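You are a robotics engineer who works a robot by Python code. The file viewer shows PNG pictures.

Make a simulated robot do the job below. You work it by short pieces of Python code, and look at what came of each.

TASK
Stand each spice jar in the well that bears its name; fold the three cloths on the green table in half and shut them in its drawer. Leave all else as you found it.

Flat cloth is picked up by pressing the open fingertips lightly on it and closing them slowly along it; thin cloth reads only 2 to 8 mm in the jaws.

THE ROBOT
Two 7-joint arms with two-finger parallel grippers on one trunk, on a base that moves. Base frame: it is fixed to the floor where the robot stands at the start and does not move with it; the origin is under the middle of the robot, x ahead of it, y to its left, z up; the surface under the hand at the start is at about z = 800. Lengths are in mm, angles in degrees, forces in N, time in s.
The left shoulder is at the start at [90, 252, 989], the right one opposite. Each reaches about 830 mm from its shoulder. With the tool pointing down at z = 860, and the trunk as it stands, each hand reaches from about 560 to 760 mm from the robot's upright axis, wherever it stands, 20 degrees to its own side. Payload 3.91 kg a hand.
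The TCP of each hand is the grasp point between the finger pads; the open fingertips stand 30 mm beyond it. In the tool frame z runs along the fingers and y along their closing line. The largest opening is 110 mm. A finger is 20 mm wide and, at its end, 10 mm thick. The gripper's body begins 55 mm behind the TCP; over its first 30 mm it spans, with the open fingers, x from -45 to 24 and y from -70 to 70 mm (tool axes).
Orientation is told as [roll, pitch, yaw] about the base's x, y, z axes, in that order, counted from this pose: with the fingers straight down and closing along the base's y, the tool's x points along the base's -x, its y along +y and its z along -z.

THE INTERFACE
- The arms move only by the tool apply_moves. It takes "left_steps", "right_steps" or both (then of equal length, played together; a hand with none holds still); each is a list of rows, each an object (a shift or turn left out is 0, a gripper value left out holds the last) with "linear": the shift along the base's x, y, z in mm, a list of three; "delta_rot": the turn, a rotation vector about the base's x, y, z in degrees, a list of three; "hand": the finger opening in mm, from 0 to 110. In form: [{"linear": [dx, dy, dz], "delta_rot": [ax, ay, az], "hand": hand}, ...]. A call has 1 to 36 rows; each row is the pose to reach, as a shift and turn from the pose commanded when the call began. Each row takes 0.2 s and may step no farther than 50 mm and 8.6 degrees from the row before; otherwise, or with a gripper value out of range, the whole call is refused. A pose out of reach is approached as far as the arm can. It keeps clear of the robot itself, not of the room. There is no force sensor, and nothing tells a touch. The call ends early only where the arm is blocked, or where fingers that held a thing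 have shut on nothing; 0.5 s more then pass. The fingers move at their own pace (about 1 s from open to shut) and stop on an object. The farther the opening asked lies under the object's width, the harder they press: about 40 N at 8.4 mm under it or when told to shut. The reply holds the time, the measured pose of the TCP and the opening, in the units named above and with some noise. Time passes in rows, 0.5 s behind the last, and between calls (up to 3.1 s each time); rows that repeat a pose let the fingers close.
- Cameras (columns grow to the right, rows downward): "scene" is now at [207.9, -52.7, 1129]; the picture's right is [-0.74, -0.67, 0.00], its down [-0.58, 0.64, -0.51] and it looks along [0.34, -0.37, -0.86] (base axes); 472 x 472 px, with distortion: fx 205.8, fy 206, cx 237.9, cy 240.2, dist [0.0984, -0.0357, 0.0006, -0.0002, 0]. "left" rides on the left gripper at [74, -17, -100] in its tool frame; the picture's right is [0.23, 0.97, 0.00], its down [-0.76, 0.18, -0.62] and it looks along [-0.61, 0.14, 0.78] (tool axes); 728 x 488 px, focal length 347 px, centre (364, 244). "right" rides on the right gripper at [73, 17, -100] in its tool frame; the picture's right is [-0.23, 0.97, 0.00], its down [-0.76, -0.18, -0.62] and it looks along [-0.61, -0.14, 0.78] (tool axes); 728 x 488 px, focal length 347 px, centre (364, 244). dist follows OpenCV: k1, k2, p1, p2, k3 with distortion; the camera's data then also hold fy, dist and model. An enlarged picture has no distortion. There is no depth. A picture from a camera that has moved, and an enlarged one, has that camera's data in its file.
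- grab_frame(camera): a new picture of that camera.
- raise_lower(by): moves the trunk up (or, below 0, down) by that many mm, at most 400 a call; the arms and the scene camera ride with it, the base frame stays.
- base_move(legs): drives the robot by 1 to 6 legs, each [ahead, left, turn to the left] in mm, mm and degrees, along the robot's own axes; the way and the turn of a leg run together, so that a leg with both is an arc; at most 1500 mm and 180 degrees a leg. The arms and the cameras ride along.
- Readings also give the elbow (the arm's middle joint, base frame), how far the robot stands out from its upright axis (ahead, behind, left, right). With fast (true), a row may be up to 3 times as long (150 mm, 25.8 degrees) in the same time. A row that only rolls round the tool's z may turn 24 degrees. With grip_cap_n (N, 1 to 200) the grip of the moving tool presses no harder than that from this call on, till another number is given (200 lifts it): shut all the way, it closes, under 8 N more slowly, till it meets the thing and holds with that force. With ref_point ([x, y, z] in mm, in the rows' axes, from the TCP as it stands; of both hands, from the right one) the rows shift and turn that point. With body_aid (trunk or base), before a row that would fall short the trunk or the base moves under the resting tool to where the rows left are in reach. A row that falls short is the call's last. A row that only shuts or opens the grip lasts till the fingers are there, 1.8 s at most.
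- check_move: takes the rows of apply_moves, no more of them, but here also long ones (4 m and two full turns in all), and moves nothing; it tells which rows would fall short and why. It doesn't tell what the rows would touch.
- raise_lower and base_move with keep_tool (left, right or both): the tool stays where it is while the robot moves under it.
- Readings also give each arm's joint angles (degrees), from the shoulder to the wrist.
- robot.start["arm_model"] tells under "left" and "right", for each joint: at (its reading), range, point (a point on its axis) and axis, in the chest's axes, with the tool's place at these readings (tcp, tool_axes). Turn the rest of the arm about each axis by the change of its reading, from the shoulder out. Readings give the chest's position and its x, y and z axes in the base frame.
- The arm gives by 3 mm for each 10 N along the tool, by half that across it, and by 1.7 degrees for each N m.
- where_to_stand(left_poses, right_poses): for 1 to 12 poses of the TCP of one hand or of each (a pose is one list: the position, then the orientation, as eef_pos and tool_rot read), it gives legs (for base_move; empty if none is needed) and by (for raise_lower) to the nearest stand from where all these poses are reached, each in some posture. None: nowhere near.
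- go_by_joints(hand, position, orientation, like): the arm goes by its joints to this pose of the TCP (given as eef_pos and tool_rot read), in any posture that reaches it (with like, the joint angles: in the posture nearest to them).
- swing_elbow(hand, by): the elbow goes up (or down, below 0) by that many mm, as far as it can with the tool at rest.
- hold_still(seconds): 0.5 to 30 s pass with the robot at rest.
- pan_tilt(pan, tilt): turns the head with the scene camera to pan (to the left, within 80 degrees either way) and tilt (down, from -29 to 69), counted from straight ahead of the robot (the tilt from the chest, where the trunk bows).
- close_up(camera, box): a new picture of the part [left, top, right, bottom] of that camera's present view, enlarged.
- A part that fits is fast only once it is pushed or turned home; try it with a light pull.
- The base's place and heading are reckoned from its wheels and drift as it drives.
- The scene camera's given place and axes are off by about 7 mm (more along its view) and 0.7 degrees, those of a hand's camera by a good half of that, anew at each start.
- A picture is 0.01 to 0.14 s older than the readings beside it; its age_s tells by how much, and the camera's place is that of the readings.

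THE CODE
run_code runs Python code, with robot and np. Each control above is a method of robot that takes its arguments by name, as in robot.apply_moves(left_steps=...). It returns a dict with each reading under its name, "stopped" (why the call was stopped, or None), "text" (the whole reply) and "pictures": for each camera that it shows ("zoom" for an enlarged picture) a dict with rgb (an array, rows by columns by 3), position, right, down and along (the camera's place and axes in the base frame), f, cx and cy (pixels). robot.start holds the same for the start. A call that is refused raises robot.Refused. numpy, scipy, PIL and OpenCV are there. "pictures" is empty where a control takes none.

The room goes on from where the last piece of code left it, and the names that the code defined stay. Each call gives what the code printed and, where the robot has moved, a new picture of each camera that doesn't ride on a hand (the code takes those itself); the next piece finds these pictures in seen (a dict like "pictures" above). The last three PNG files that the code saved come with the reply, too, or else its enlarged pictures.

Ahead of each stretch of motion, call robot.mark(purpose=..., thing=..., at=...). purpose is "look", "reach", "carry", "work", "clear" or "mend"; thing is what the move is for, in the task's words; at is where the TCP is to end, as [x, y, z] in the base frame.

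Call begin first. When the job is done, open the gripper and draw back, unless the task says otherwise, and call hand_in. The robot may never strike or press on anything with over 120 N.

Request:
begin()

```text
The code runs in /workdir/runs/start0.
clock: 0.0
left_eef_pos: [481.5, -96.0, 936.8]
left_tool_rot: [0.4, -0.3, -0.3]
left_width: 110.0
left_joint angles: [142.5, -4.0, -85.8, 75.9, -75.3, 97.1, -99.0]
left_elbow: [405.9, 199.2, 1083.1]
right_eef_pos: [327.5, -405.1, 885.1]
right_tool_rot: [0.4, 0.1, 0.0]
right_width: 110.0
right_joint angles: [-52.0, 85.0, 107.4, 135.9, 104.2, -103.0, 42.6]
right_elbow: [88.9, -586.1, 997.9]
trunk travel left (down, up): [-248.0, 267.0]
robot x, y, heading: [-1.2, -0.0, -0.1]
stands out: [530.0, 320.0, 310.0, 660.0]
chest position: [73.9, 0.0, 1000.8]
chest axes: [[0.8056, 0.0, -0.5924], [0.0, 1.0, 0.0], [0.5924, 0.0, 0.8056]]
head pan, tilt: [-47.7, 59.6]
at 0 s; pictures: scene
```

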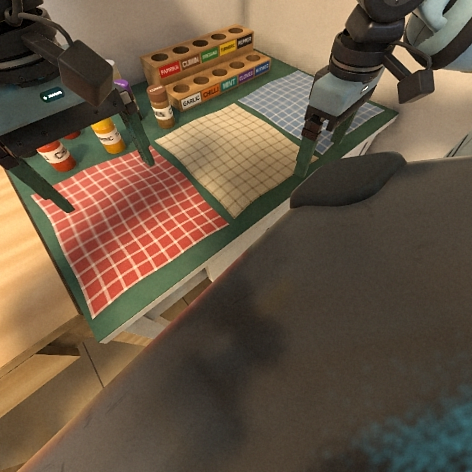

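```python
import json
print({k:(v if k not in('pictures',) else list(v.keys())) for k,v in robot.start.items()})
from PIL import Image
def save(p,name):
    Image.fromarray(p['rgb']).save(name)
P={}
for c in ['left','right','scene']:
    r=robot.grab_frame(camera=c)
    P[c]=r['pictures'][c]
    save(P[c],c+'.png')
    print({k:v for k,v in P[c].items() if k!='rgb'})
print(r['text'])
```

```text
{'stopped': None, 'text': 'clock: 0.0\nleft_eef_pos: [481.5, -96.0, 936.8]\nleft_tool_rot: [0.4, -0.3, -0.3]\nleft_width: 110.0\nleft_joint angles: [142.5, -4.0, -85.8, 75.9, -75.3, 97.1, -99.0]\nleft_elbow: [405.9, 199.2, 1083.1]\nright_eef_pos: [327.5, -405.1, 885.1]\nright_tool_rot: [0.4, 0.1, 0.0]\nright_width: 110.0\nright_joint angles: [-52.0, 85.0, 107.4, 135.9, 104.2, -103.0, 42.6]\nright_elbow: [88.9, -586.1, 997.9]\ntrunk travel left (down, up): [-248.0, 267.0]\nrobot x, y, heading: [-1.2, -0.0, -0.1]\nstands out: [530.0, 320.0, 310.0, 660.0]\nchest position: [73.9, 0.0, 1000.8]\nchest axes: [[0.8056, 0.0, -0.5924], [0.0, 1.0, 0.0], [0.5924, 0.0, 0.8056]]\nhead pan, tilt: [-47.7, 59.6]', 'clock': 0.0, 'left_eef_pos': [481.5, -96.0, 936.8], 'left_tool_rot': [0.4, -0.3, -0.3], 'left_width': 110.0, 'left_joint angles': [142.5, -4.0, -85.8, 75.9, -75.3, 97.1, -99.0], 'left_elbow': [405.9, 199.2, 1083.1], 'right_eef_pos': [327.5, -405.1, 885.1], 'right_tool_rot': [0.4, 0.1, 0.0], 'right_width': 110.0, 'right_joint angles': [-52.0, 85.0, 107.4, 135.9, 104.2, -103.0, 42.6], 'right_elbow': [88.9, -586.1, 997.9], 'trunk travel left (down, up)': [-248.0, 267.0], 'robot x, y, heading': [-1.2, -0.0, -0.1], 'stands out': [530.0, 320.0, 310.0, 660.0], 'chest position': [73.9, 0.0, 1000.8], 'chest axes': [[0.8056, 0.0, -0.5924], [0.0, 1.0, 0.0], [0.5924, 0.0, 0.8056]], 'head pan, tilt':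 [-47.7, 59.6], 'pictures': ['scene', 'right', 'left'], 'arm_model': {'left': {'at': [142.49, -3.99, -85.8, 75.93, -75.33, 97.11, -98.98], 'range': [[-66.0, 170.0], [-23.0, 147.0], [-147.0, 147.0], [2.0, 144.0], [-164.0, 164.0], [-115.0, 115.0], [-172.0, 172.0]], 'point': [[20.0, 182.0, 0.0], [20.0, 252.0, 0.0], [80.6, 245.1, 79.0], [219.1, 199.0, 263.0], [242.5, 107.7, 304.1], [253.0, -97.4, 342.2], [285.8, -97.0, 298.0]], 'axis': [[0.0, -1.0, 0.0], [-0.7932, 0.0, 0.6089], [-0.6074, 0.0695, -0.7913], [0.788, -0.0731, -0.6113], [-0.0504, 0.9819, -0.1823], [0.7932, 0.1503, 0.5902], [-0.596, -0.0075, 0.8029]], 'slides': [False, False, False, False, False, False, False], 'tcp': [366.3, -96.0, 189.6], 'tool_axes': [[-0.803, 0.0058, -0.596], [0.0002, 1.0, 0.0095], [0.596, 0.0075, -0.8029]]}, 'right': {'at': [-52.02, 84.97, 107.38, 135.93, 104.24, -103.02, 42.57], 'range': [[-66.0, 170.0], [-23.0, 147.0], [-147.0, 147.0], [2.0, 144.0], [-164.0, 164.0], [-115.0, 115.0], [-172.0, 172.0]], 'point': [[20.0, -182.0, 0.0], [20.0, -252.0, 0.0], [13.1, -351.5, -5.4], [14.0, -586.0, 6.7], [68.3, -544.0, 83.1], [160.8, -406.6, 210.4], [193.3, -406.2, 166.1]], 'axis': [[0.0, -1.0, 0.0], [-0.6154, 0.0, 0.7882], [-0.0691, -0.9962, -0.0539], [-0.8218, 0.0262, 0.5692], [0.443, 0.6575, 0.6094], [0.5495, -0.7363, 0.3949], [0.5903, 0.0076, -0.8071]], 'slides': [False, False, False, False, False, False, False], 'tcp': [273.0, -405.2, 57.1], 'tool_axes': [[-0.8071, -0.0002, -0.5904], [-0.0046, 1.0, 0.0061], [0.5903, 0.0076, -0.8071]]}}}
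{'position': array([ 407. , -113.1, 1035.8]), 'right': array([-0.2222,  0.975 ,  0.0065]), 'down': array([0.7592, 0.1689, 0.6285]), 'along': array([ 0.6118,  0.1446, -0.7777]), 'f': 346.9, 'cx': 364.0, 'cy': 244.0, 'age_s': 0.105}
{'position': array([ 253.8, -388.2,  986.6]), 'right': array([0.2263, 0.9741, 0.0073]), 'down': array([ 0.7631, -0.1819,  0.6202]), 'along': array([ 0.6053, -0.1348, -0.7845]), 'f': 346.9, 'cx': 364.0, 'cy': 244.0, 'age_s': 0.095}
{'position': array([ 207.9,  -52.7, 1129. ]), 'right': array([-0.7396, -0.6731,  0.    ]), 'down': array([-0.5803,  0.6377, -0.5066]), 'along': array([ 0.341 , -0.3747, -0.8622]), 'f': 205.8, 'cx': 237.9, 'cy': 240.2, 'fy': 206.0, 'dist': array([ 0.0984, -0.0357,  0.0006, -0.0002,  0.    ]), 'model': 'radial', 'age_s': 0.1}
taken
at 0 s; pictures: left.png, right.png, scene.png
```

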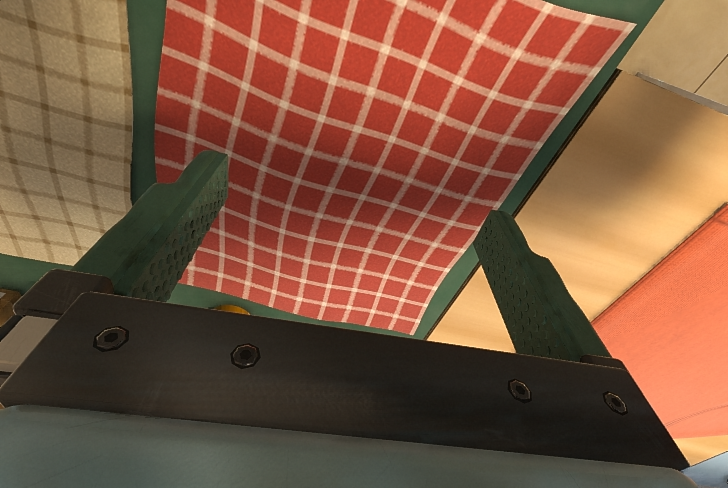

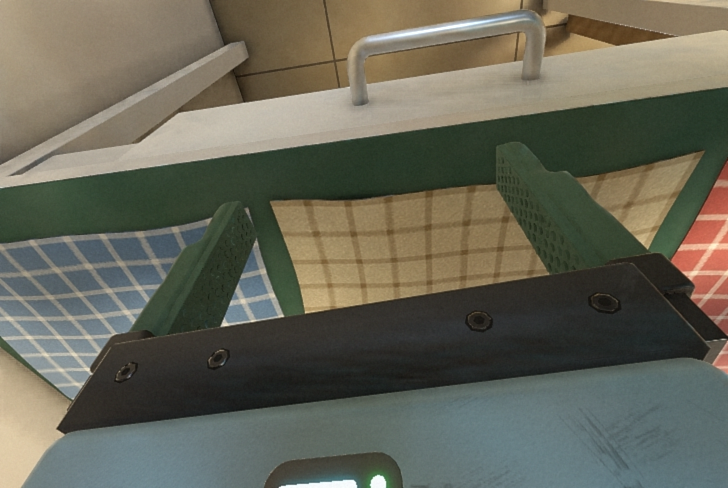

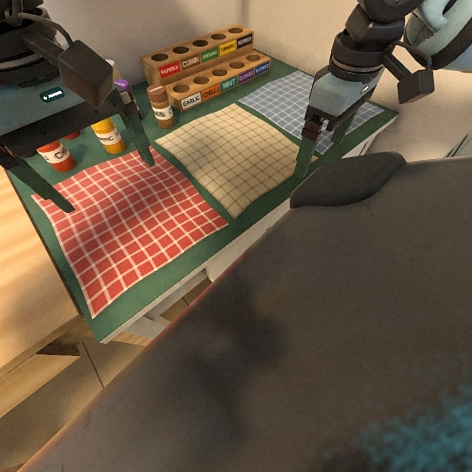

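```python
import cv2
def ray(p,u,v):
    u=np.atleast_1d(np.array(u,float)); v=np.atleast_1d(np.array(v,float))
    fx=p['f']; fy=p.get('fy',fx)
    if 'dist' in p and p['dist'] is not None:
        K=np.array([[fx,0,p['cx']],[0,fy,p['cy']],[0,0,1.]])
        xy=cv2.undistortPointsIter(np.stack([u,v],1).reshape(-1,1,2),K,np.array(p['dist'],float),None,None,(3,100,1e-9)).reshape(-1,2)
    else:
        xy=np.stack([(u-p['cx'])/fx,(v-p['cy'])/fy],1)
    d=xy[:,:1]*np.array(p['right'])+xy[:,1:]*np.array(p['down'])+np.array(p['along'])
    return d/np.linalg.norm(d,axis=1,keepdims=True)
def onz(p,u,v,z):
    d=ray(p,u,v); o=np.array(p['position'])
    t=(z-o[2])/d[:,2]
    return np.squeeze(o+d*t[:,None])
def proj(p,X):
    X=np.atleast_2d(np.array(X,float))-np.array(p['position'])
    x=X@np.array(p['right']);y=X@np.array(p['down']);z=X@np.array(p['along'])
    x=x/z;y=y/z
    if 'dist' in p and p['dist'] is not None:
        k1,k2,p1,p2,k3=p['dist'];r2=x*x+y*y
        s=1+k1*r2+k2*r2*r2+k3*r2**3
        x,y=x*s+2*p1*x*y+p2*(r2+2*x*x), y*s+p1*(r2+2*y*y)+2*p2*x*y
    return np.squeeze(np.stack([p['f']*x+p['cx'],p.get('fy',p['f'])*y+p['cy']],1))
def tri(obs):
    A=np.zeros((3,3));b=np.zeros(3)
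    for p,u,v in obs:
        d=ray(p,u,v)[0];M=np.eye(3)-np.outer(d,d);A+=M;b+=M@np.array(p['position'])
    X=np.linalg.solve(A,b)
    res=[np.linalg.norm((np.eye(3)-np.outer(ray(p,u,v)[0],ray(p,u,v)[0]))@(X-p['position'])) for p,u,v in obs]
    return X,np.round(res,1)
def zoom(cam,box,name):
    r=robot.close_up(camera=cam,box=box); p=r['pictures']['zoom']; save(p,name); return p
np.set_printoptions(precision=1,suppress=True)
Z1=zoom('scene',[130,10,290,135],'z1.png')
Z2=zoom('scene',[20,60,190,190],'z2.png')
Z3=zoom('scene',[10,20,410,370],'z3.png')
print({k:v for k,v in Z1.items() if k!='rgb'},Z1['rgb'].shape,Z3['rgb'].shape)
```

```text
{'position': array([ 207.9,  -52.7, 1129. ]), 'right': array([-0.7, -0.7,  0. ]), 'down': array([-0.6,  0.6, -0.5]), 'along': array([ 0.3, -0.4, -0.9]), 'f': 628.5, 'cx': 316.7, 'cy': 720.5, 'age_s': 0.1} (472, 472, 3) (472, 472, 3)
at 0 s; pictures: z1.png, z2.png, z3.png
```

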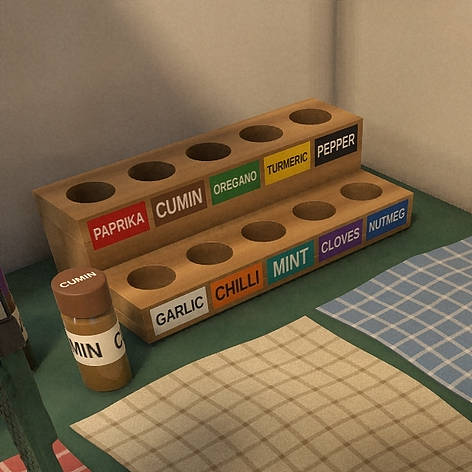

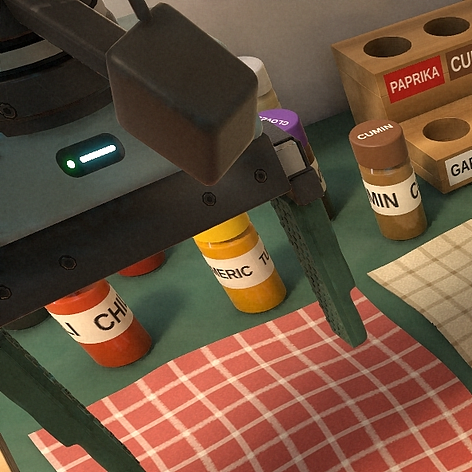

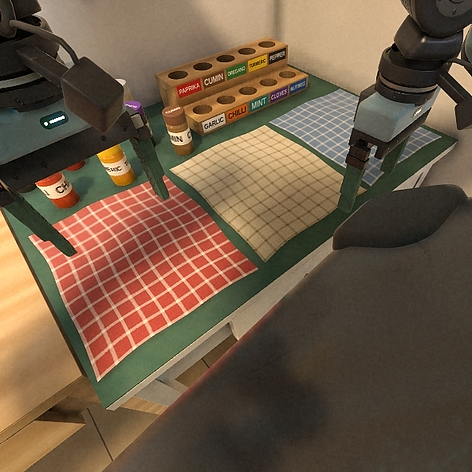

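```python
def topview(p,z,xr,yr,s=1.0,grid=50):
    # image: up = +x, left = +y
    xs=np.arange(xr[1],xr[0],-1/s); ys=np.arange(yr[1],yr[0],-1/s)
    Y,X=np.meshgrid(ys,xs)
    Pn=np.stack([X.ravel(),Y.ravel(),np.full(X.size,z)],1)
    uv=proj(p,Pn)
    dep=(Pn-p['position'])@p['along']
    ang=dep/np.linalg.norm(Pn-p['position'],axis=1)
    uv[ang<0.45]=-10
    im=cv2.remap(p['rgb'],uv[:,0].reshape(X.shape).astype('f4'),uv[:,1].reshape(X.shape).astype('f4'),cv2.INTER_CUBIC)
    im=np.ascontiguousarray(im)
    if grid:
        ov=im.copy()
        for x in range(int(np.ceil(xr[0]/grid)*grid),int(xr[1]),grid):
            r=int(round((xr[1]-x)*s)); cv2.line(ov,(0,r),(im.shape[1],r),(0,255,255),1); cv2.putText(im,str(x),(2,r-2),0,0.4,(255,255,0),1);cv2.putText(ov,str(x),(2,r-2),0,0.4,(255,255,0),1)
        for y in range(int(np.ceil(yr[0]/grid)*grid),int(yr[1]),grid):
            c=int(round((yr[1]-y)*s)); cv2.line(ov,(c,0),(c,im.shape[0]),(0,255,255),1); cv2.putText(im,str(y),(c+2,12),0,0.4,(255,255,0),1);cv2.putText(ov,str(y),(c+2,12),0,0.4,(255,255,0),1)
        im=cv2.addWeighted(im,0.7,ov,0.3,0)
    return im
def sv(im,name): Image.fromarray(im).save(name)
sv(topview(P['scene'],800,(200,900),(-900,150),1),'t1.png')
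sv(topview(P['left'],800,(200,900),(-900,150),1),'t2.png')
sv(topview(P['right'],800,(200,900),(-900,150),1),'t3.png')
```

```text
at 0 s; pictures: t1.png, t2.png, t3.png
```

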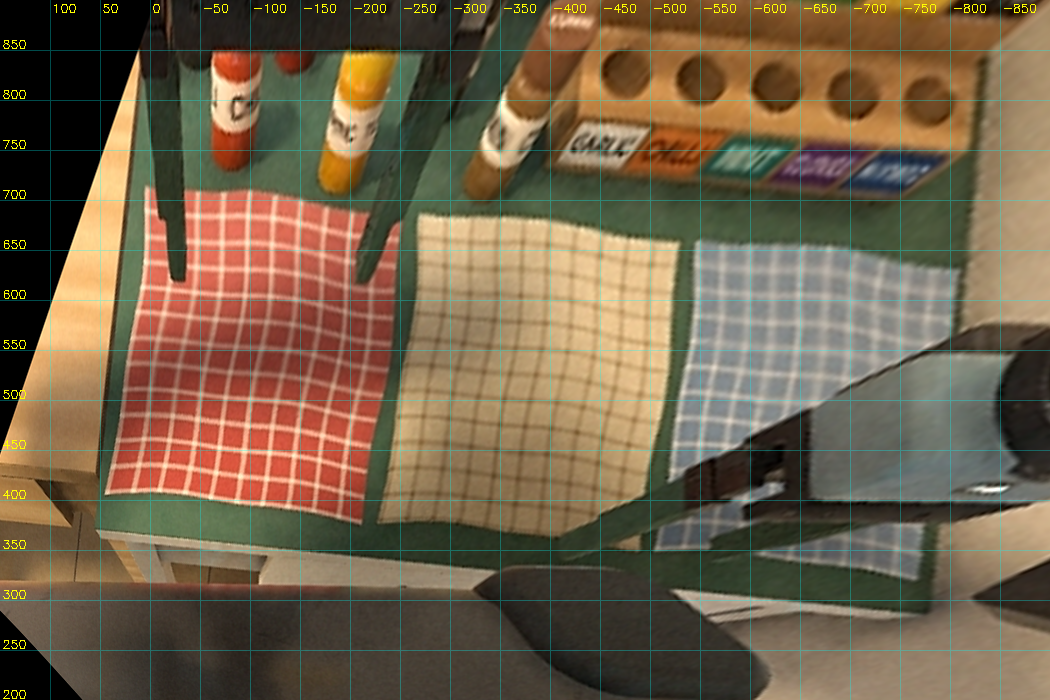

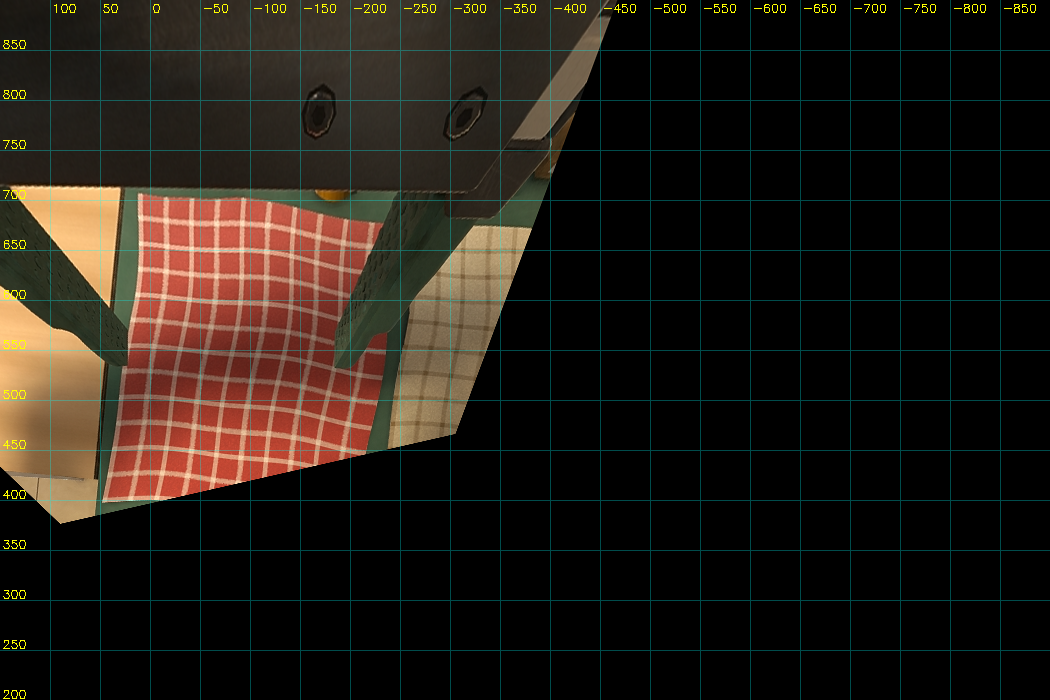

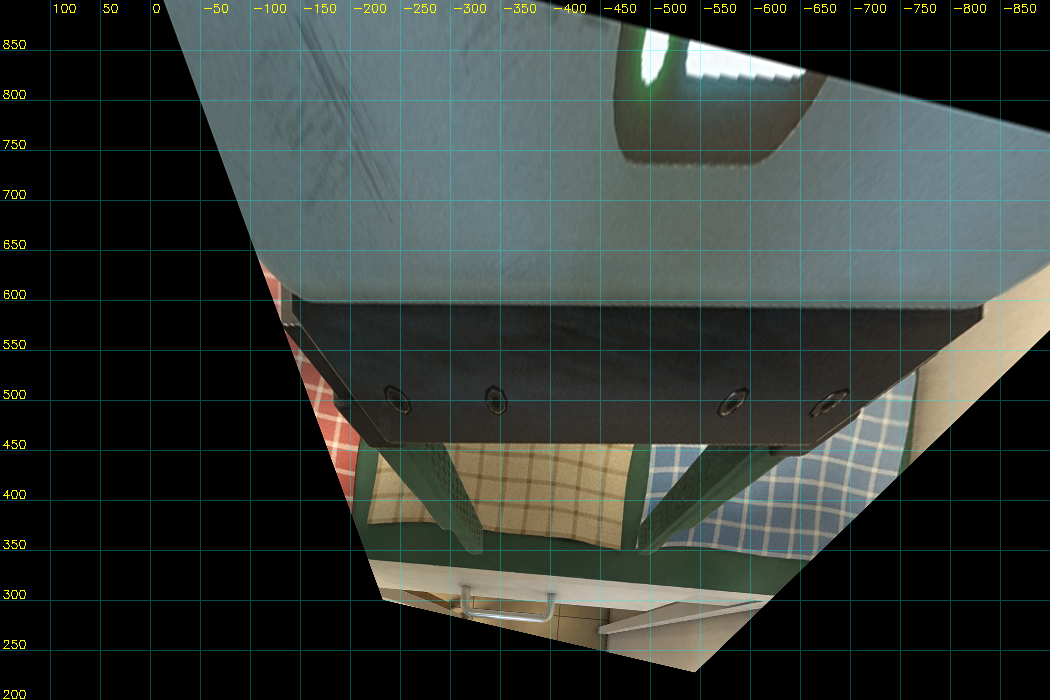

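```python
robot.mark(purpose="look",thing="room beside the green table",at=[481.5,-96,936.8])
r=robot.pan_tilt(pan=-80,tilt=35); print(r['text'])
A1=robot.grab_frame(camera='scene')['pictures']['scene']; save(A1,'a1.png')
r=robot.pan_tilt(pan=35,tilt=35)
A2=robot.grab_frame(camera='scene')['pictures']['scene']; save(A2,'a2.png')
np.set_printoptions(precision=3,suppress=True)
print({k:v for k,v in A1.items() if k!='rgb'});print({k:v for k,v in A2.items() if k!='rgb'})
```

```text
clock: 1.4
left_eef_pos: [481.5, -95.9, 936.8]
left_tool_rot: [0.4, -0.3, -0.3]
left_width: 110.0
left_joint angles: [142.5, -4.0, -85.8, 75.9, -75.3, 97.1, -99.0]
left_elbow: [405.9, 199.2, 1083.1]
right_eef_pos: [327.5, -405.1, 885.1]
right_tool_rot: [0.4, 0.1, 0.0]
right_width: 110.0
right_joint angles: [-52.0, 85.0, 107.4, 135.9, 104.2, -103.0, 42.6]
right_elbow: [88.9, -586.1, 997.9]
trunk travel left (down, up): [-248.0, 267.0]
robot x, y, heading: [-1.2, -0.0, -0.1]
stands out: [530.0, 320.0, 310.0, 660.0]
chest position: [73.9, 0.0, 1000.8]
chest axes: [[0.8056, 0.0, -0.5924], [0.0, 1.0, 0.0], [0.5924, 0.0, 0.8056]]
head pan, tilt: [-79.9, 35.1]
{'position': array([ 176.5,  -93.2, 1165.1]), 'right': array([-0.985, -0.175,  0.   ]), 'down': array([-0.101,  0.566, -0.818]), 'along': array([ 0.143, -0.806, -0.575]), 'f': 205.8, 'cx': 237.9, 'cy': 240.2, 'fy': 206.0, 'dist': array([ 0.098, -0.036,  0.001, -0.   ,  0.   ]), 'model': 'radial', 'age_s': 0.117}
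{'position': array([ 237.6,   54.3, 1165.2]), 'right': array([ 0.573, -0.82 ,  0.   ]), 'down': array([-0.47 , -0.328, -0.82 ]), 'along': array([ 0.672,  0.47 , -0.573]), 'f': 205.8, 'cx': 237.9, 'cy': 240.2, 'fy': 206.0, 'dist': array([ 0.098, -0.036,  0.001, -0.   ,  0.   ]), 'model': 'radial', 'age_s': 0.096}
at 4 s; pictures: scene, a1.png, a2.png
```

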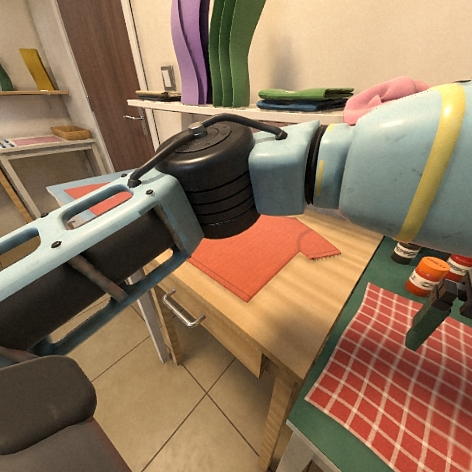

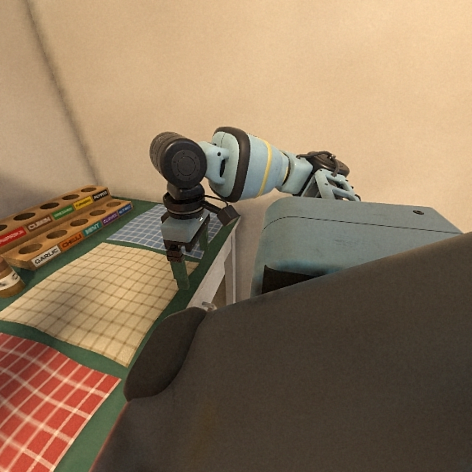

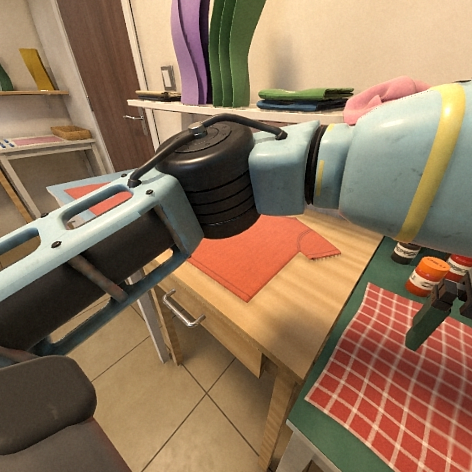

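```python
Za=zoom('scene',[372,210,472,310],'z1.png')
robot.mark(purpose="look",thing="spice jars and rack",at=[481.5,-96,936.8])
r=robot.pan_tilt(pan=-25,tilt=30)
A3=robot.grab_frame(camera='scene')['pictures']['scene']; save(A3,'a3.png')
print({k:v for k,v in A3.items() if k!='rgb'})
```

```text
{'position': array([ 248.3,  -41.1, 1173.4]), 'right': array([-0.422, -0.907,  0.   ]), 'down': array([-0.454,  0.211, -0.865]), 'along': array([ 0.784, -0.365, -0.501]), 'f': 205.8, 'cx': 237.9, 'cy': 240.2, 'fy': 206.0, 'dist': array([ 0.098, -0.036,  0.001, -0.   ,  0.   ]), 'model': 'radial', 'age_s': 0.101}
at 5 s; pictures: scene, z1.png, a3.png
```

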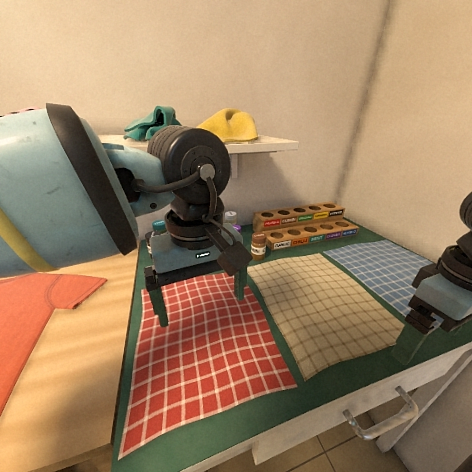

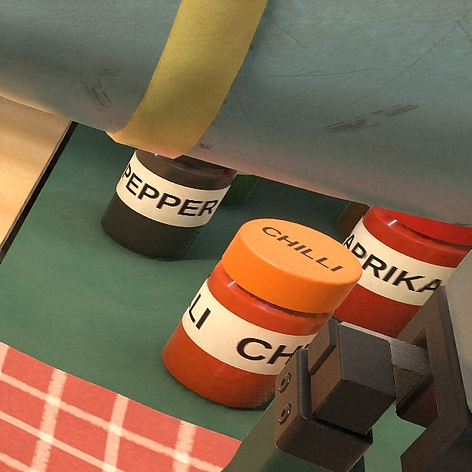

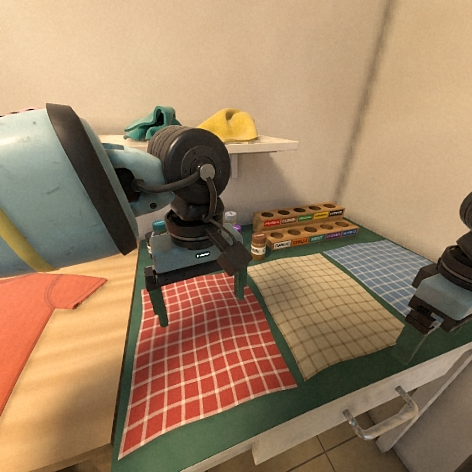

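```python
from scipy.spatial.transform import Rotation as Rot, Slerp
from scipy.optimize import least_squares
R0=np.diag([-1.,1,-1])
def Rof(rpy): return Rot.from_euler('xyz',rpy,degrees=True).as_matrix()@R0
def rpyof(R): return Rot.from_matrix(R@R0.T).as_euler('xyz',degrees=True)
AM=robot.start['arm_model']
def fk(side,q,chest_p,chest_R):
    m=AM[side]; R=np.eye(3); t=np.zeros(3); pts=[];axs=[]
    for i in range(7):
        a=np.array(m['axis'][i],float);a/=np.linalg.norm(a);p=np.array(m['point'][i],float)
        pts.append(R@p+t);axs.append(R@a)
        Ri=Rot.from_rotvec(a*np.radians(q[i]-m['at'][i])).as_matrix()
        t=R@(p-Ri@p)+t; R=R@Ri
    tcp=R@np.array(m['tcp'])+t; T=R@np.array(m['tool_axes']).T
    return chest_R@tcp+chest_p, chest_R@T, np.array(pts)@chest_R.T+chest_p, np.array(axs)@chest_R.T
S=robot.start
def chest(r): return np.array(r['chest position']),np.array(r['chest axes']).T
for s in ['left','right']:
    a=fk(s,S[s+'_joint angles'],*chest(S)); print(a[0],rpyof(a[1]));print(a[2])
# triangulate some features
Zs=zoom('scene',[220,95,320,195],'z1.png')
Zr=zoom('scene',[245,175,365,295],'z2.png')
Zd=zoom('scene',[240,310,472,472],'z3.png')
```

```text
[481.311 -96.094 936.636] [ 0.412 -0.235 -0.337]
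[[  90.012  182.     988.952]
 [  90.012  252.     988.952]
 [ 185.625  245.083 1016.711]
 [ 406.183  198.942 1082.931]
 [ 449.409  107.659 1102.193]
 [ 480.504  -97.429 1126.69 ]
 [ 480.724  -97.047 1071.651]]
[ 328.034 -405.23   885.281] [ 0.429  0.064 -0.029]
[[  90.012 -182.     988.952]
 [  90.012 -252.     988.952]
 [  81.307 -351.505  988.688]
 [  89.316 -586.     997.919]
 [ 178.297 -544.001 1027.368]
 [ 328.19  -406.603 1075.247]
 [ 328.207 -406.211 1020.306]]
at 5 s; pictures: z1.png, z2.png, z3.png
```

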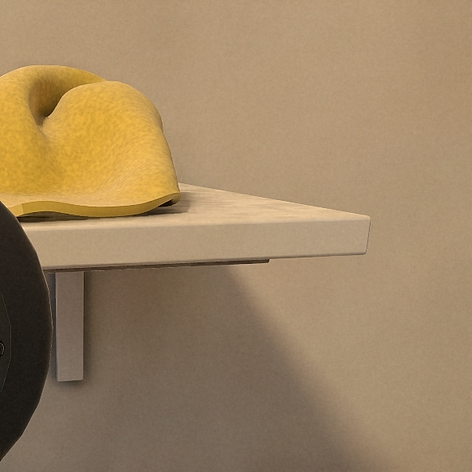

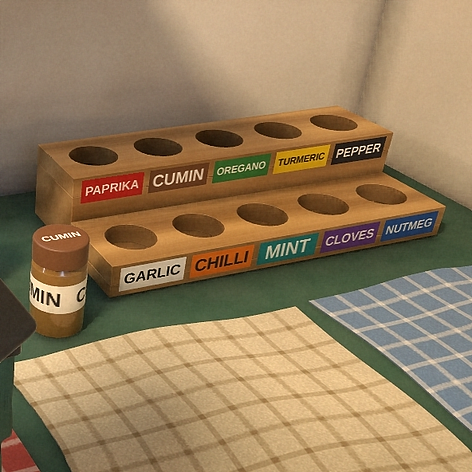

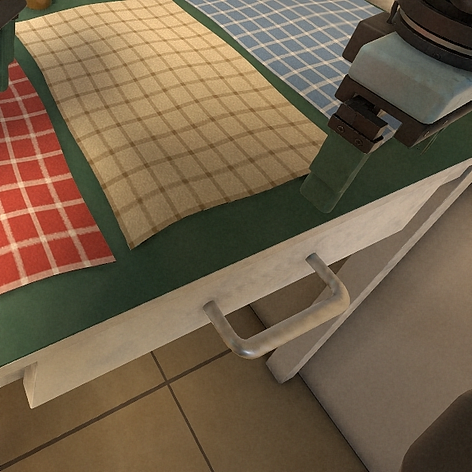

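```python
ST={'r':r}
CMD={}
def sync(r,sides=('left','right')):
    for s in sides: CMD[s]=[np.array(r[s+'_eef_pos'],float),Rof(r[s+'_tool_rot'])]
sync(r)
def ang(Ra,Rb): return np.degrees(Rot.from_matrix(Rb@Ra.T).magnitude())
def dense(p0,Ra,wps,blend=0):
    # wps: list of (p,R) ; returns dense polyline w/ rounded corners
    Ps=[np.array(p0,float)]+[np.array(w[0],float) for w in wps]
    Rs=[Ra]+[w[1] for w in wps]
    bl=[0]+[(w[2] if len(w)>2 else blend) for w in wps]; bl[-1]=0
    n=len(Ps); sl=Slerp(np.arange(n),Rot.from_matrix(np.array(Rs)))
    L=[max(np.linalg.norm(Ps[i+1]-Ps[i]),1e-6) for i in range(n-1)]
    out=[]
    lin=lambda t: Ps[min(int(t),n-2)]+(t-min(int(t),n-2))*(Ps[min(int(t),n-2)+1]-Ps[min(int(t),n-2)])
    for t in np.linspace(0,n-1,200*(n-1)+1):
        p=lin(t); i=int(round(t))
        if 0<i<n-1 and bl[i]>0:
            a=min(bl[i]/L[i-1],0.5); b=min(bl[i]/L[i],0.5)
            if i-a<t<i+b:
                s=0.5*(t-(i-a))/a if t<i else 0.5+0.5*(t-i)/b
                p=(1-s)**2*lin(i-a)+2*s*(1-s)*Ps[i]+s*s*lin(i+b)
        out.append((t,p))
    ts=np.array([o[0] for o in out]); return ts,np.array([o[1] for o in out]),sl(ts)
def sample(ts,pp,rr,step=42,astep=7.5,n=None,ease=True):
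    d=np.linalg.norm(np.diff(pp,axis=0),axis=1)/step
    a=np.degrees((rr[1:]*rr[:-1].inv()).magnitude())/astep
    c=np.concatenate([[0],np.cumsum(np.maximum(np.maximum(d,a),1e-9))])
    tot=c[-1]
    if n is None: n=max(1,int(np.ceil(tot+(1.0 if ease and tot>1.5 else 0))))
    w=np.ones(n)
    if ease and n>=3: w[0]=0.55;w[-1]=0.45
    u=np.cumsum(w)/w.sum()*tot
    idx=np.clip(np.searchsorted(c,u-1e-9),0,len(c)-1); idx[-1]=len(c)-1
    return [(pp[i],rr[i].as_matrix(),ts[i]) for i in idx]
def path(side,wps,blend=40,step=42,astep=7.5,n=None,start=None,ease=True):
    p0,Ra=start if start is not None else CMD[side]
    return [(p,R) for p,R,t in sample(*dense(p0,Ra,wps,blend),step,astep,n,ease)]
def rows(side,poses,hand=None):
    p0,Ra=CMD[side]; out=[]
    for i,ps in enumerate(poses):
        row={'linear':[float(x) for x in ps[0]-p0],'delta_rot':[float(x) for x in Rot.from_matrix(ps[1]@Ra.T).as_rotvec(degrees=True)]}
        h=ps[2] if len(ps)>2 else hand
        if h is not None: row['hand']=float(h)
        out.append(row)
    return out
def brief(r):
    s='t=%.1f stop=%s'%(r['clock'],r['stopped'])
    for k in ['left','right']:
        s+='\n %s %s %s w=%s q=%s el=%s'%(k,r[k+'_eef_pos'],r[k+'_tool_rot'],r[k+'_width'],r[k+'_joint angles'],r[k+'_elbow'])
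    s+='\n base %s out %s chest %s %s'%(r['robot x, y, heading'],r['stands out'],r['chest position'],r['chest axes'][0])
    return s
def run(left=None,right=None,quiet=False,**kw):
    a={}
    if left is not None: a['left_steps']=rows('left',left)
    if right is not None: a['right_steps']=rows('right',right)
    r=robot.apply_moves(**a,**kw); ST['r']=r
    for s,ps in (('left',left),('right',right)):
        if ps is not None:
            if r['stopped'] is None: CMD[s]=[np.array(ps[-1][0],float),ps[-1][1]]
            else: sync(r,(s,))
    if not quiet or r['stopped']: print(brief(r))
    if r['stopped']: print(r['text'])
    return r
def chk(left=None,right=None):
    a={}
    if left is not None: a['left_steps']=rows('left',left)
    if right is not None: a['right_steps']=rows('right',right)
    r=robot.check_move(**a); print(r['text']); return r
def pic(cam,name=None):
    p=robot.grab_frame(camera=cam)['pictures'][cam]
    if name: save(p,name)
    return p
pl=path('left',[([440,100,960],Rof([0,0,-45])),([370,290,960],Rof([0,0,-90]))],blend=100)
print(len(pl)); c=chk(left=pl); print(c.keys())
```

```text
13
left hand would fall short: row 11, 12, 13 (row 11: joint 6, 7 at its end (1 is at the shoulder); short by 23.0 mm and 5.0 degrees; another posture of the arm reaches the last pose; with body_aid the robot looks for a place from which the rows are in reach)
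dict_keys(['stopped', 'text', 'left hand would fall short', 'pictures'])
at 5 s; pictures: scene
```

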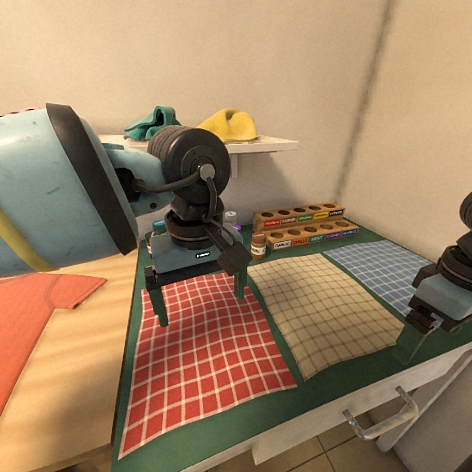

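```python
np.set_printoptions(precision=1,suppress=True,linewidth=150)
def big(p,name,k=2,box=None):
    im=p['rgb']
    if box is not None: im=im[box[1]:box[3],box[0]:box[2]]
    im=cv2.resize(im,None,fx=k,fy=k,interpolation=cv2.INTER_CUBIC); sv(im,name)
def height(p,u,v,xy):
    d=ray(p,u,v)[0];o=p['position']; t=((np.array(xy[:2])-o[:2])@d[:2])/(d[:2]@d[:2]); return (o+t*d)
a=onz(Zr,110,297,800);b=onz(Zr,437,233,800);print('rack front bottom',a,b,np.linalg.norm(a-b),np.degrees(np.arctan2(b[0]-a[0],a[1]-b[1])))
print('top front',height(Zr,110,266,a),height(Zr,446,206,b))
print('back-left bottom',onz(Zr,35,208,800),height(Zr,39,144,onz(Zr,35,208,800)))
print('cumin base',onz(Zr,58,337,800), )
print('table corners', onz(P['scene'],99,342,800),onz(P['scene'],399,112,800),onz(P['scene'],253,48,800))
print('wall line',onz(Zr,0,197,800),onz(Zr,400,172,800),onz(Zr,470,207,800))
print('shelf corner rays',ray(Zs,370,216),ray(Zs,366,254),ray(Zs,180,183),ray(Zs,70,381))
for x in [740,760,780,800,820,840]:
    d=ray(Zs,366,254)[0]; print(x,Zs['position']+d*(x-248.3)/d[0])
for x in [900,920,940]:
    d=ray(Zs,70,381)[0]; print('bracket',x,Zs['position']+d*(x-248.3)/d[0])
print('handle',tri([(P['right'],360,102),(Zd,210,305)]),tri([(P['right'],531,77),(Zd,210,305)]),tri([(P['right'],360,102),(Zd,311,257)]))
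big(Zr,'z1.png');big(P['scene'],'z2.png');big(A3,'z3.png')
```

```text
rack front bottom [ 723.7 -385.5  800. ] [ 686.9 -731.7  800. ] 348.1469254213053 -6.075695256171722
top front [ 725.1 -383.5  830. ] [ 686.6 -731.8  829. ]
back-left bottom [ 896.5 -407.7  800. ] [ 895.8 -408.9  869.6]
cumin base [ 692.3 -317.3  800. ]
table corners [370.4  54.5 800. ] [ 286.9 -780.6  800. ] [ 846.7 -837.1  800. ]
wall line [ 934.3 -386.8  800. ] [ 803.7 -817.1  800. ] [ 711.6 -810.1  800. ]
shelf corner rays [[ 0.8 -0.6 -0.1]] [[ 0.8 -0.6 -0.1]] [[ 0.9 -0.5 -0.1]] [[ 0.9 -0.4 -0.2]]
740 [ 740.  -449.7 1099.1]
760 [ 760.  -466.3 1096. ]
780 [ 780. -483. 1093.]
800 [ 800.  -499.6 1090. ]
820 [ 820.  -516.2 1087. ]
840 [ 840.  -532.8 1083.9]
bracket 900 [ 900.  -332.5 1003.8]
bracket 920 [ 920.  -341.4  998.6]
bracket 940 [ 940.  -350.3  993.4]
handle (array([ 383.7, -420.6,  489.7]), array([8.9, 8.9])) (array([ 333.7, -287.1,  728.2]), array([3., 3.])) (array([ 321.7, -405.2,  729.6]), array([3.8, 3.8]))
at 5 s; pictures: z1.png, z2.png, z3.png
```

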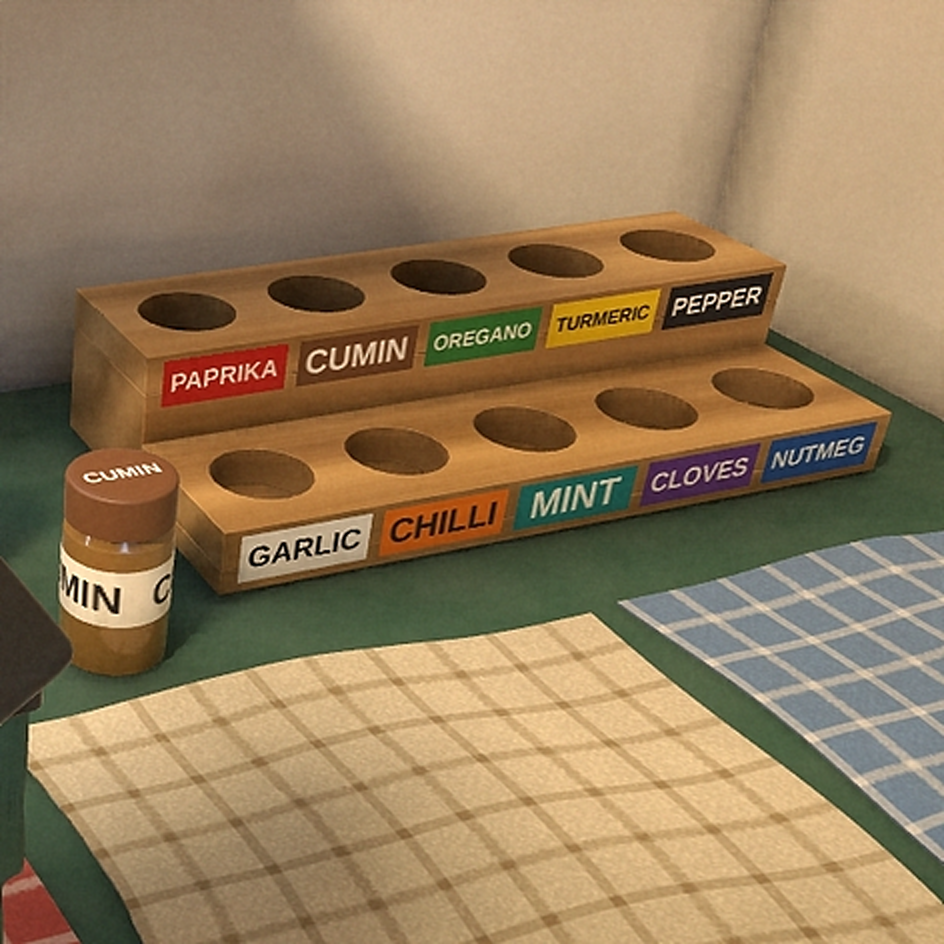

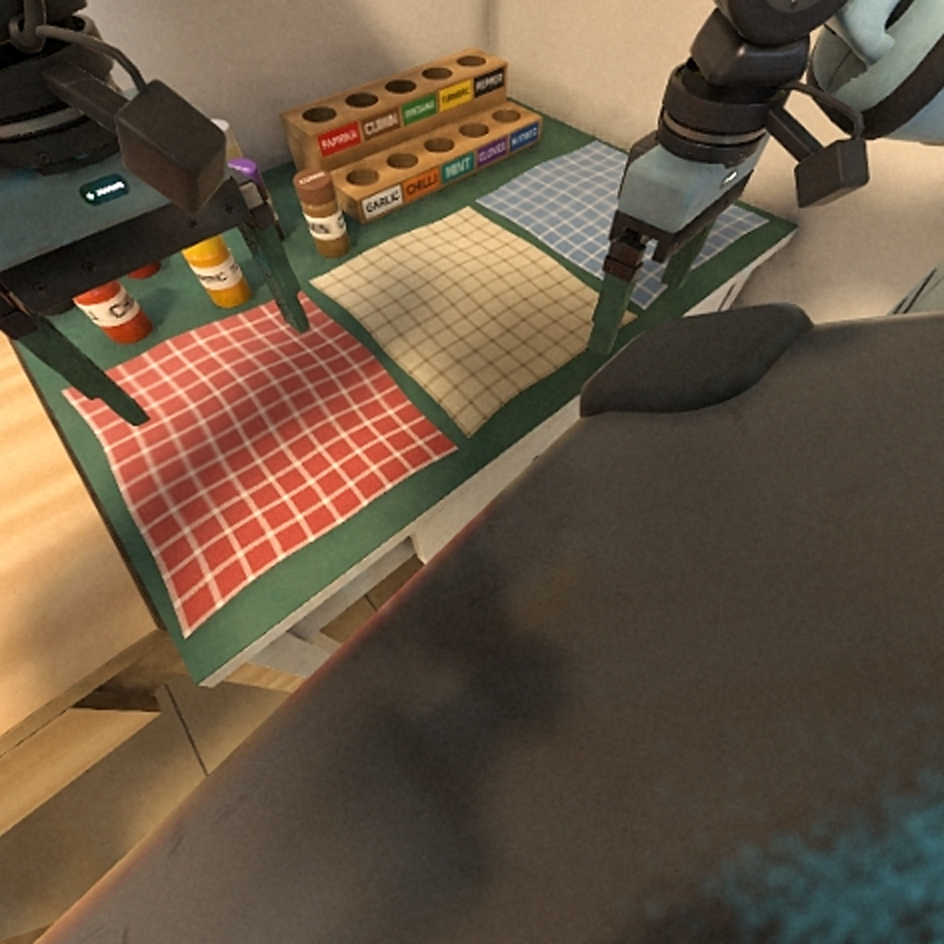

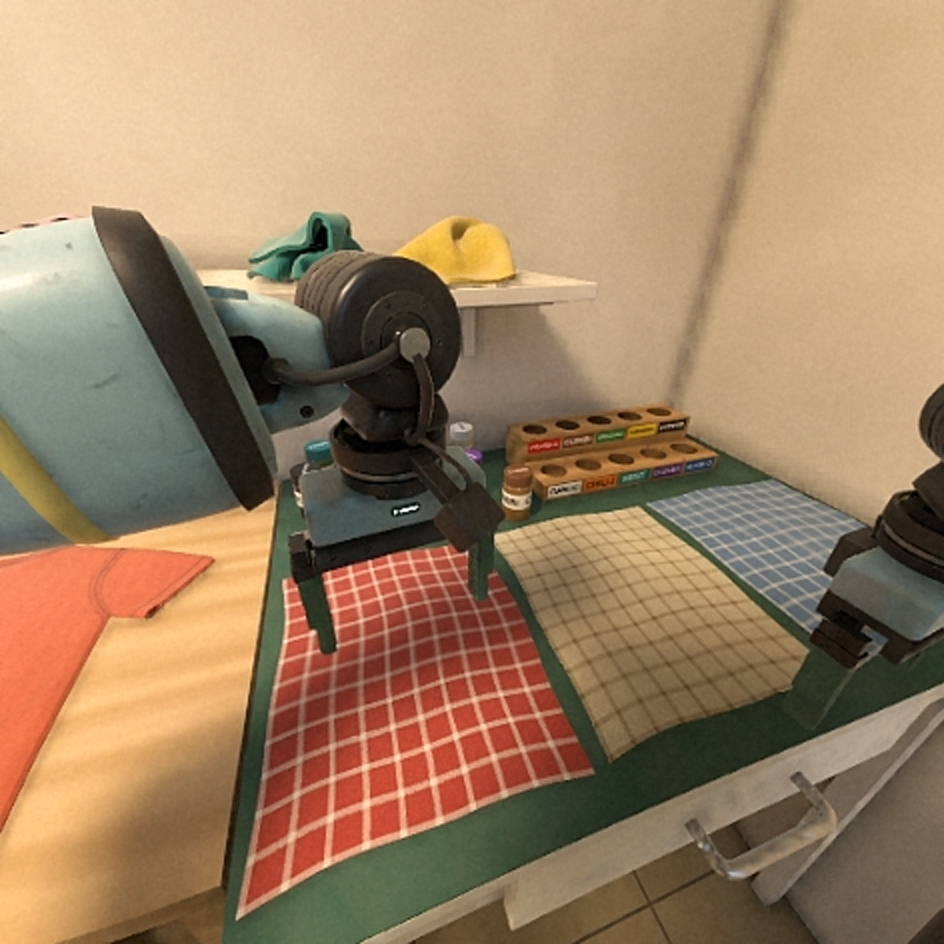

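```python
th=np.radians(-5.7); ev=np.array([np.cos(th),np.sin(th),0]); eu=np.array([-np.sin(th),np.cos(th),0]); ez=np.array([0,0,1.])
def onplane(p,u,v,p0,n):
    d=ray(p,u,v)[0];o=np.array(p['position']);return o+d*((np.array(p0)-o)@n)/(d@n)
bw=onplane(Zs,70,381,[934,-387,800],ev); be=onplane(Zs,268,261,bw,eu); print('bracket',bw,be)
print('shelf corner',onplane(Zs,366,254,be+3*ez,ez))
def ik(side,q0,p,R,cp,cR,w=0.0,iters=60):
    lim=np.array(AM[side]['range']); q=np.array(q0,float)
    for it in range(iters):
        t,T,pts,ax=fk(side,q,cp,cR)
        e=np.concatenate([p-t,200*Rot.from_matrix(R@T.T).as_rotvec()])
        J=np.concatenate([np.cross(ax,t-pts),200*ax],1).T
        if np.linalg.norm(e)<0.2 and (w==0 or it>8): break
        W=np.ones(7)
        for k in range(3):
            Jw=J*W
            dq=W*(Jw.T@np.linalg.solve(Jw@Jw.T+25*np.eye(6),e))
            if w>0:
                mid=lim.mean(1);hf=(lim[:,1]-lim[:,0])/2; g=-w*((q-mid)/hf)**7
                dq+=W*(g-np.linalg.pinv(Jw)@(Jw@g))
            dq=np.degrees(dq); m=np.abs(dq).max()
            if m>10: dq*=10/m
            bad=((q+dq<lim[:,0])&(dq<0))|((q+dq>lim[:,1])&(dq>0))
            if not (bad&(W>0)).any(): break
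            W[bad]=0
        q=np.clip(q+dq,lim[:,0],lim[:,1])
    t,T,pts,ax=fk(side,q,cp,cR)
    return q,np.linalg.norm(p-t),ang(T,R),pts
def simpath(side,poses,q0=None,ch=None,w=0.05):
    r=ST['r']; q=np.array(r[side+'_joint angles'] if q0 is None else q0); cp,cR=ch if ch is not None else chest(r)
    out=[]
    for ps in poses:
        q,e,a,pts=ik(side,q,np.array(ps[0]),ps[1],cp,cR,w); out.append((q,e,a,pts))
    return out
for tgt,rpy in [([370,290,900],[0,0,-60]),([370,290,900],[0,0,90]),([420,300,900],[0,0,-45]),([420,300,900],[0,0,0]),([400,300,900],[0,20,0]),([400,300,920],[0,0,-80])]:
    pl=path('left',[(tgt,Rof(rpy))]); o=simpath('left',pl)[-1]; print(tgt,rpy,o[0],o[1],o[2],o[3][3]); chk(left=pl)
```

```text
bracket [ 937.8 -349.3  994. ] [ 651.8 -320.8 1112.3]
shelf corner [ 632.8 -360.6 1115.3]
[370, 290, 900] [0, 0, -60] [ 128.4   69.3  -70.1  135.3  -73.6  104.6 -171.8] 1.592714409080239e-05 5.185603809044992e-06 [ 233.5  553.3 1004.3]
every row is in reach
[370, 290, 900] [0, 0, 90] [143.8  70.4 -87.3 135.3 -72.1  99.1 -23.5] 0.00012648966170637172 3.4325752381833025e-05 [ 223.2  555.3 1032.3]
every row is in reach
[420, 300, 900] [0, 0, -45] [ 138.2   66.7  -84.   125.2  -76.2  100.9 -164.9] 4.897744288893059e-05 1.158806759275587e-05 [ 245.   545.8 1024.7]
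every row is in reach
[420, 300, 900] [0, 0, 0] [ 141.3   66.8  -87.6  125.2  -75.7   99.7 -120.2] 2.5009424503288194e-05 5.731094647898055e-06 [ 243.   546.  1031.2]
every row is in reach
[400, 300, 900] [0, 20, 0] [ 142.4   62.1  -93.2  116.5  -61.3  107.6 -121.6] 6.693315138909956e-05 1.5077868815950605e-05 [ 265.5  532.  1037.9]
every row is in reach
[400, 300, 920] [0, 0, -80] [ 124.9   59.5  -61.9  135.4  -74.4  112.6 -167.4] 45.94022314027686 15.665202505145734 [282.2 525.1 998.4]
left hand would fall short: row 10, 11, 12 (row 10: joint 6, 7 at its end (1 is at the shoulder); short by 8.0 mm and 2.0 degrees; another posture of the arm reaches the last pose; with body_aid the robot looks for a place from which the rows are in reach)
at 5 s; pictures: scene
```

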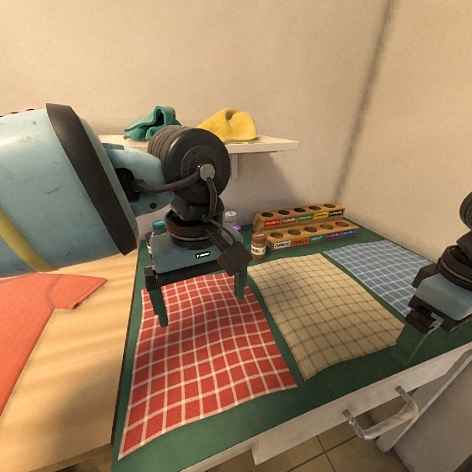

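```python
robot.mark(purpose="clear",thing="left hand out of the way of the spice jars",at=[400,290,905])
pl=path('left',[([400,290,905],Rof([0,0,-45]))])
r=run(left=pl)
B1=pic('scene'); L1=pic('left','l1.png')
Zj=zoom('scene',[130,170,290,290],'z1.png')
```

```text
t=8.1 stop=None
 left [399.1, 290.0, 904.8] [0.2, 0.2, -45.2] w=110.0 q=[133.7, 66.6, -76.7, 129.3, -74.8, 103.7, -160.3] el=[246.9, 545.9, 1016.0]
 right [327.5, -405.2, 885.1] [0.5, 0.1, 0.0] w=110.0 q=[-51.9, 85.0, 107.5, 135.9, 104.4, -103.1, 42.6] el=[89.0, -586.0, 997.0]
 base [-1.2, -0.0, -0.1] out [460.0, 320.0, 620.0, 660.0] chest [73.9, -0.3, 1000.3] [0.8053, 0.0, -0.5929]
at 8 s; pictures: scene, l1.png, z1.png
```

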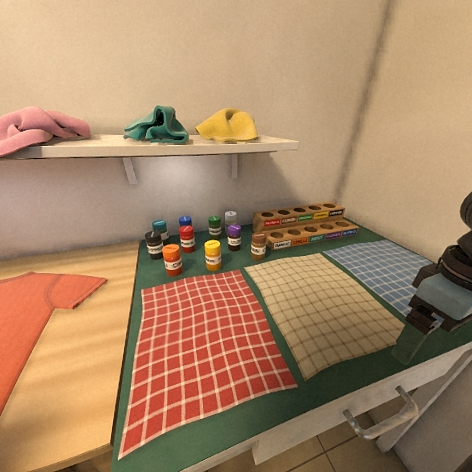

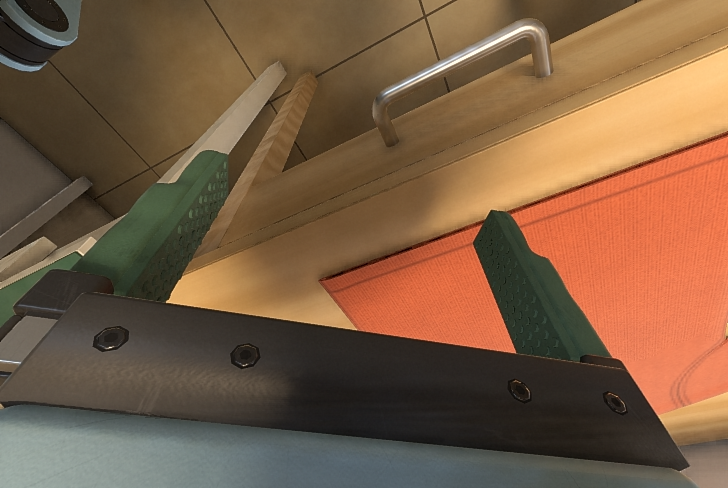

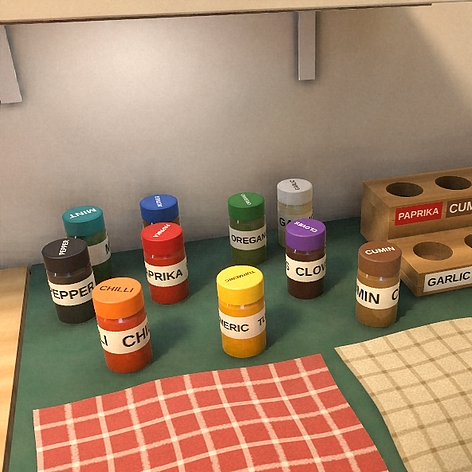

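```python
Zj1=zoom('scene',[135,205,215,285],'z1.png'); big(Zj1,'z1.png')
Zj2=zoom('scene',[195,200,275,280],'z2.png'); big(Zj2,'z2.png')
sv(topview(L1,0,(-300,700),(-900,500),0.7,100),'t1.png')
print(ray(L1,60,40),L1['position'],[onz(L1,50,60,z) for z in (100,300,500,700)])
```

```text
[[-0.2 -0.6 -0.8]] [ 335.2  330.  1004.5] [array([  90. , -376.3,  100. ]), array([ 144.2, -220.1,  300. ]), array([198.4, -63.9, 500. ]), array([252.7,  92.2, 700. ])]
at 8 s; pictures: z1.png, z2.png, t1.png
```

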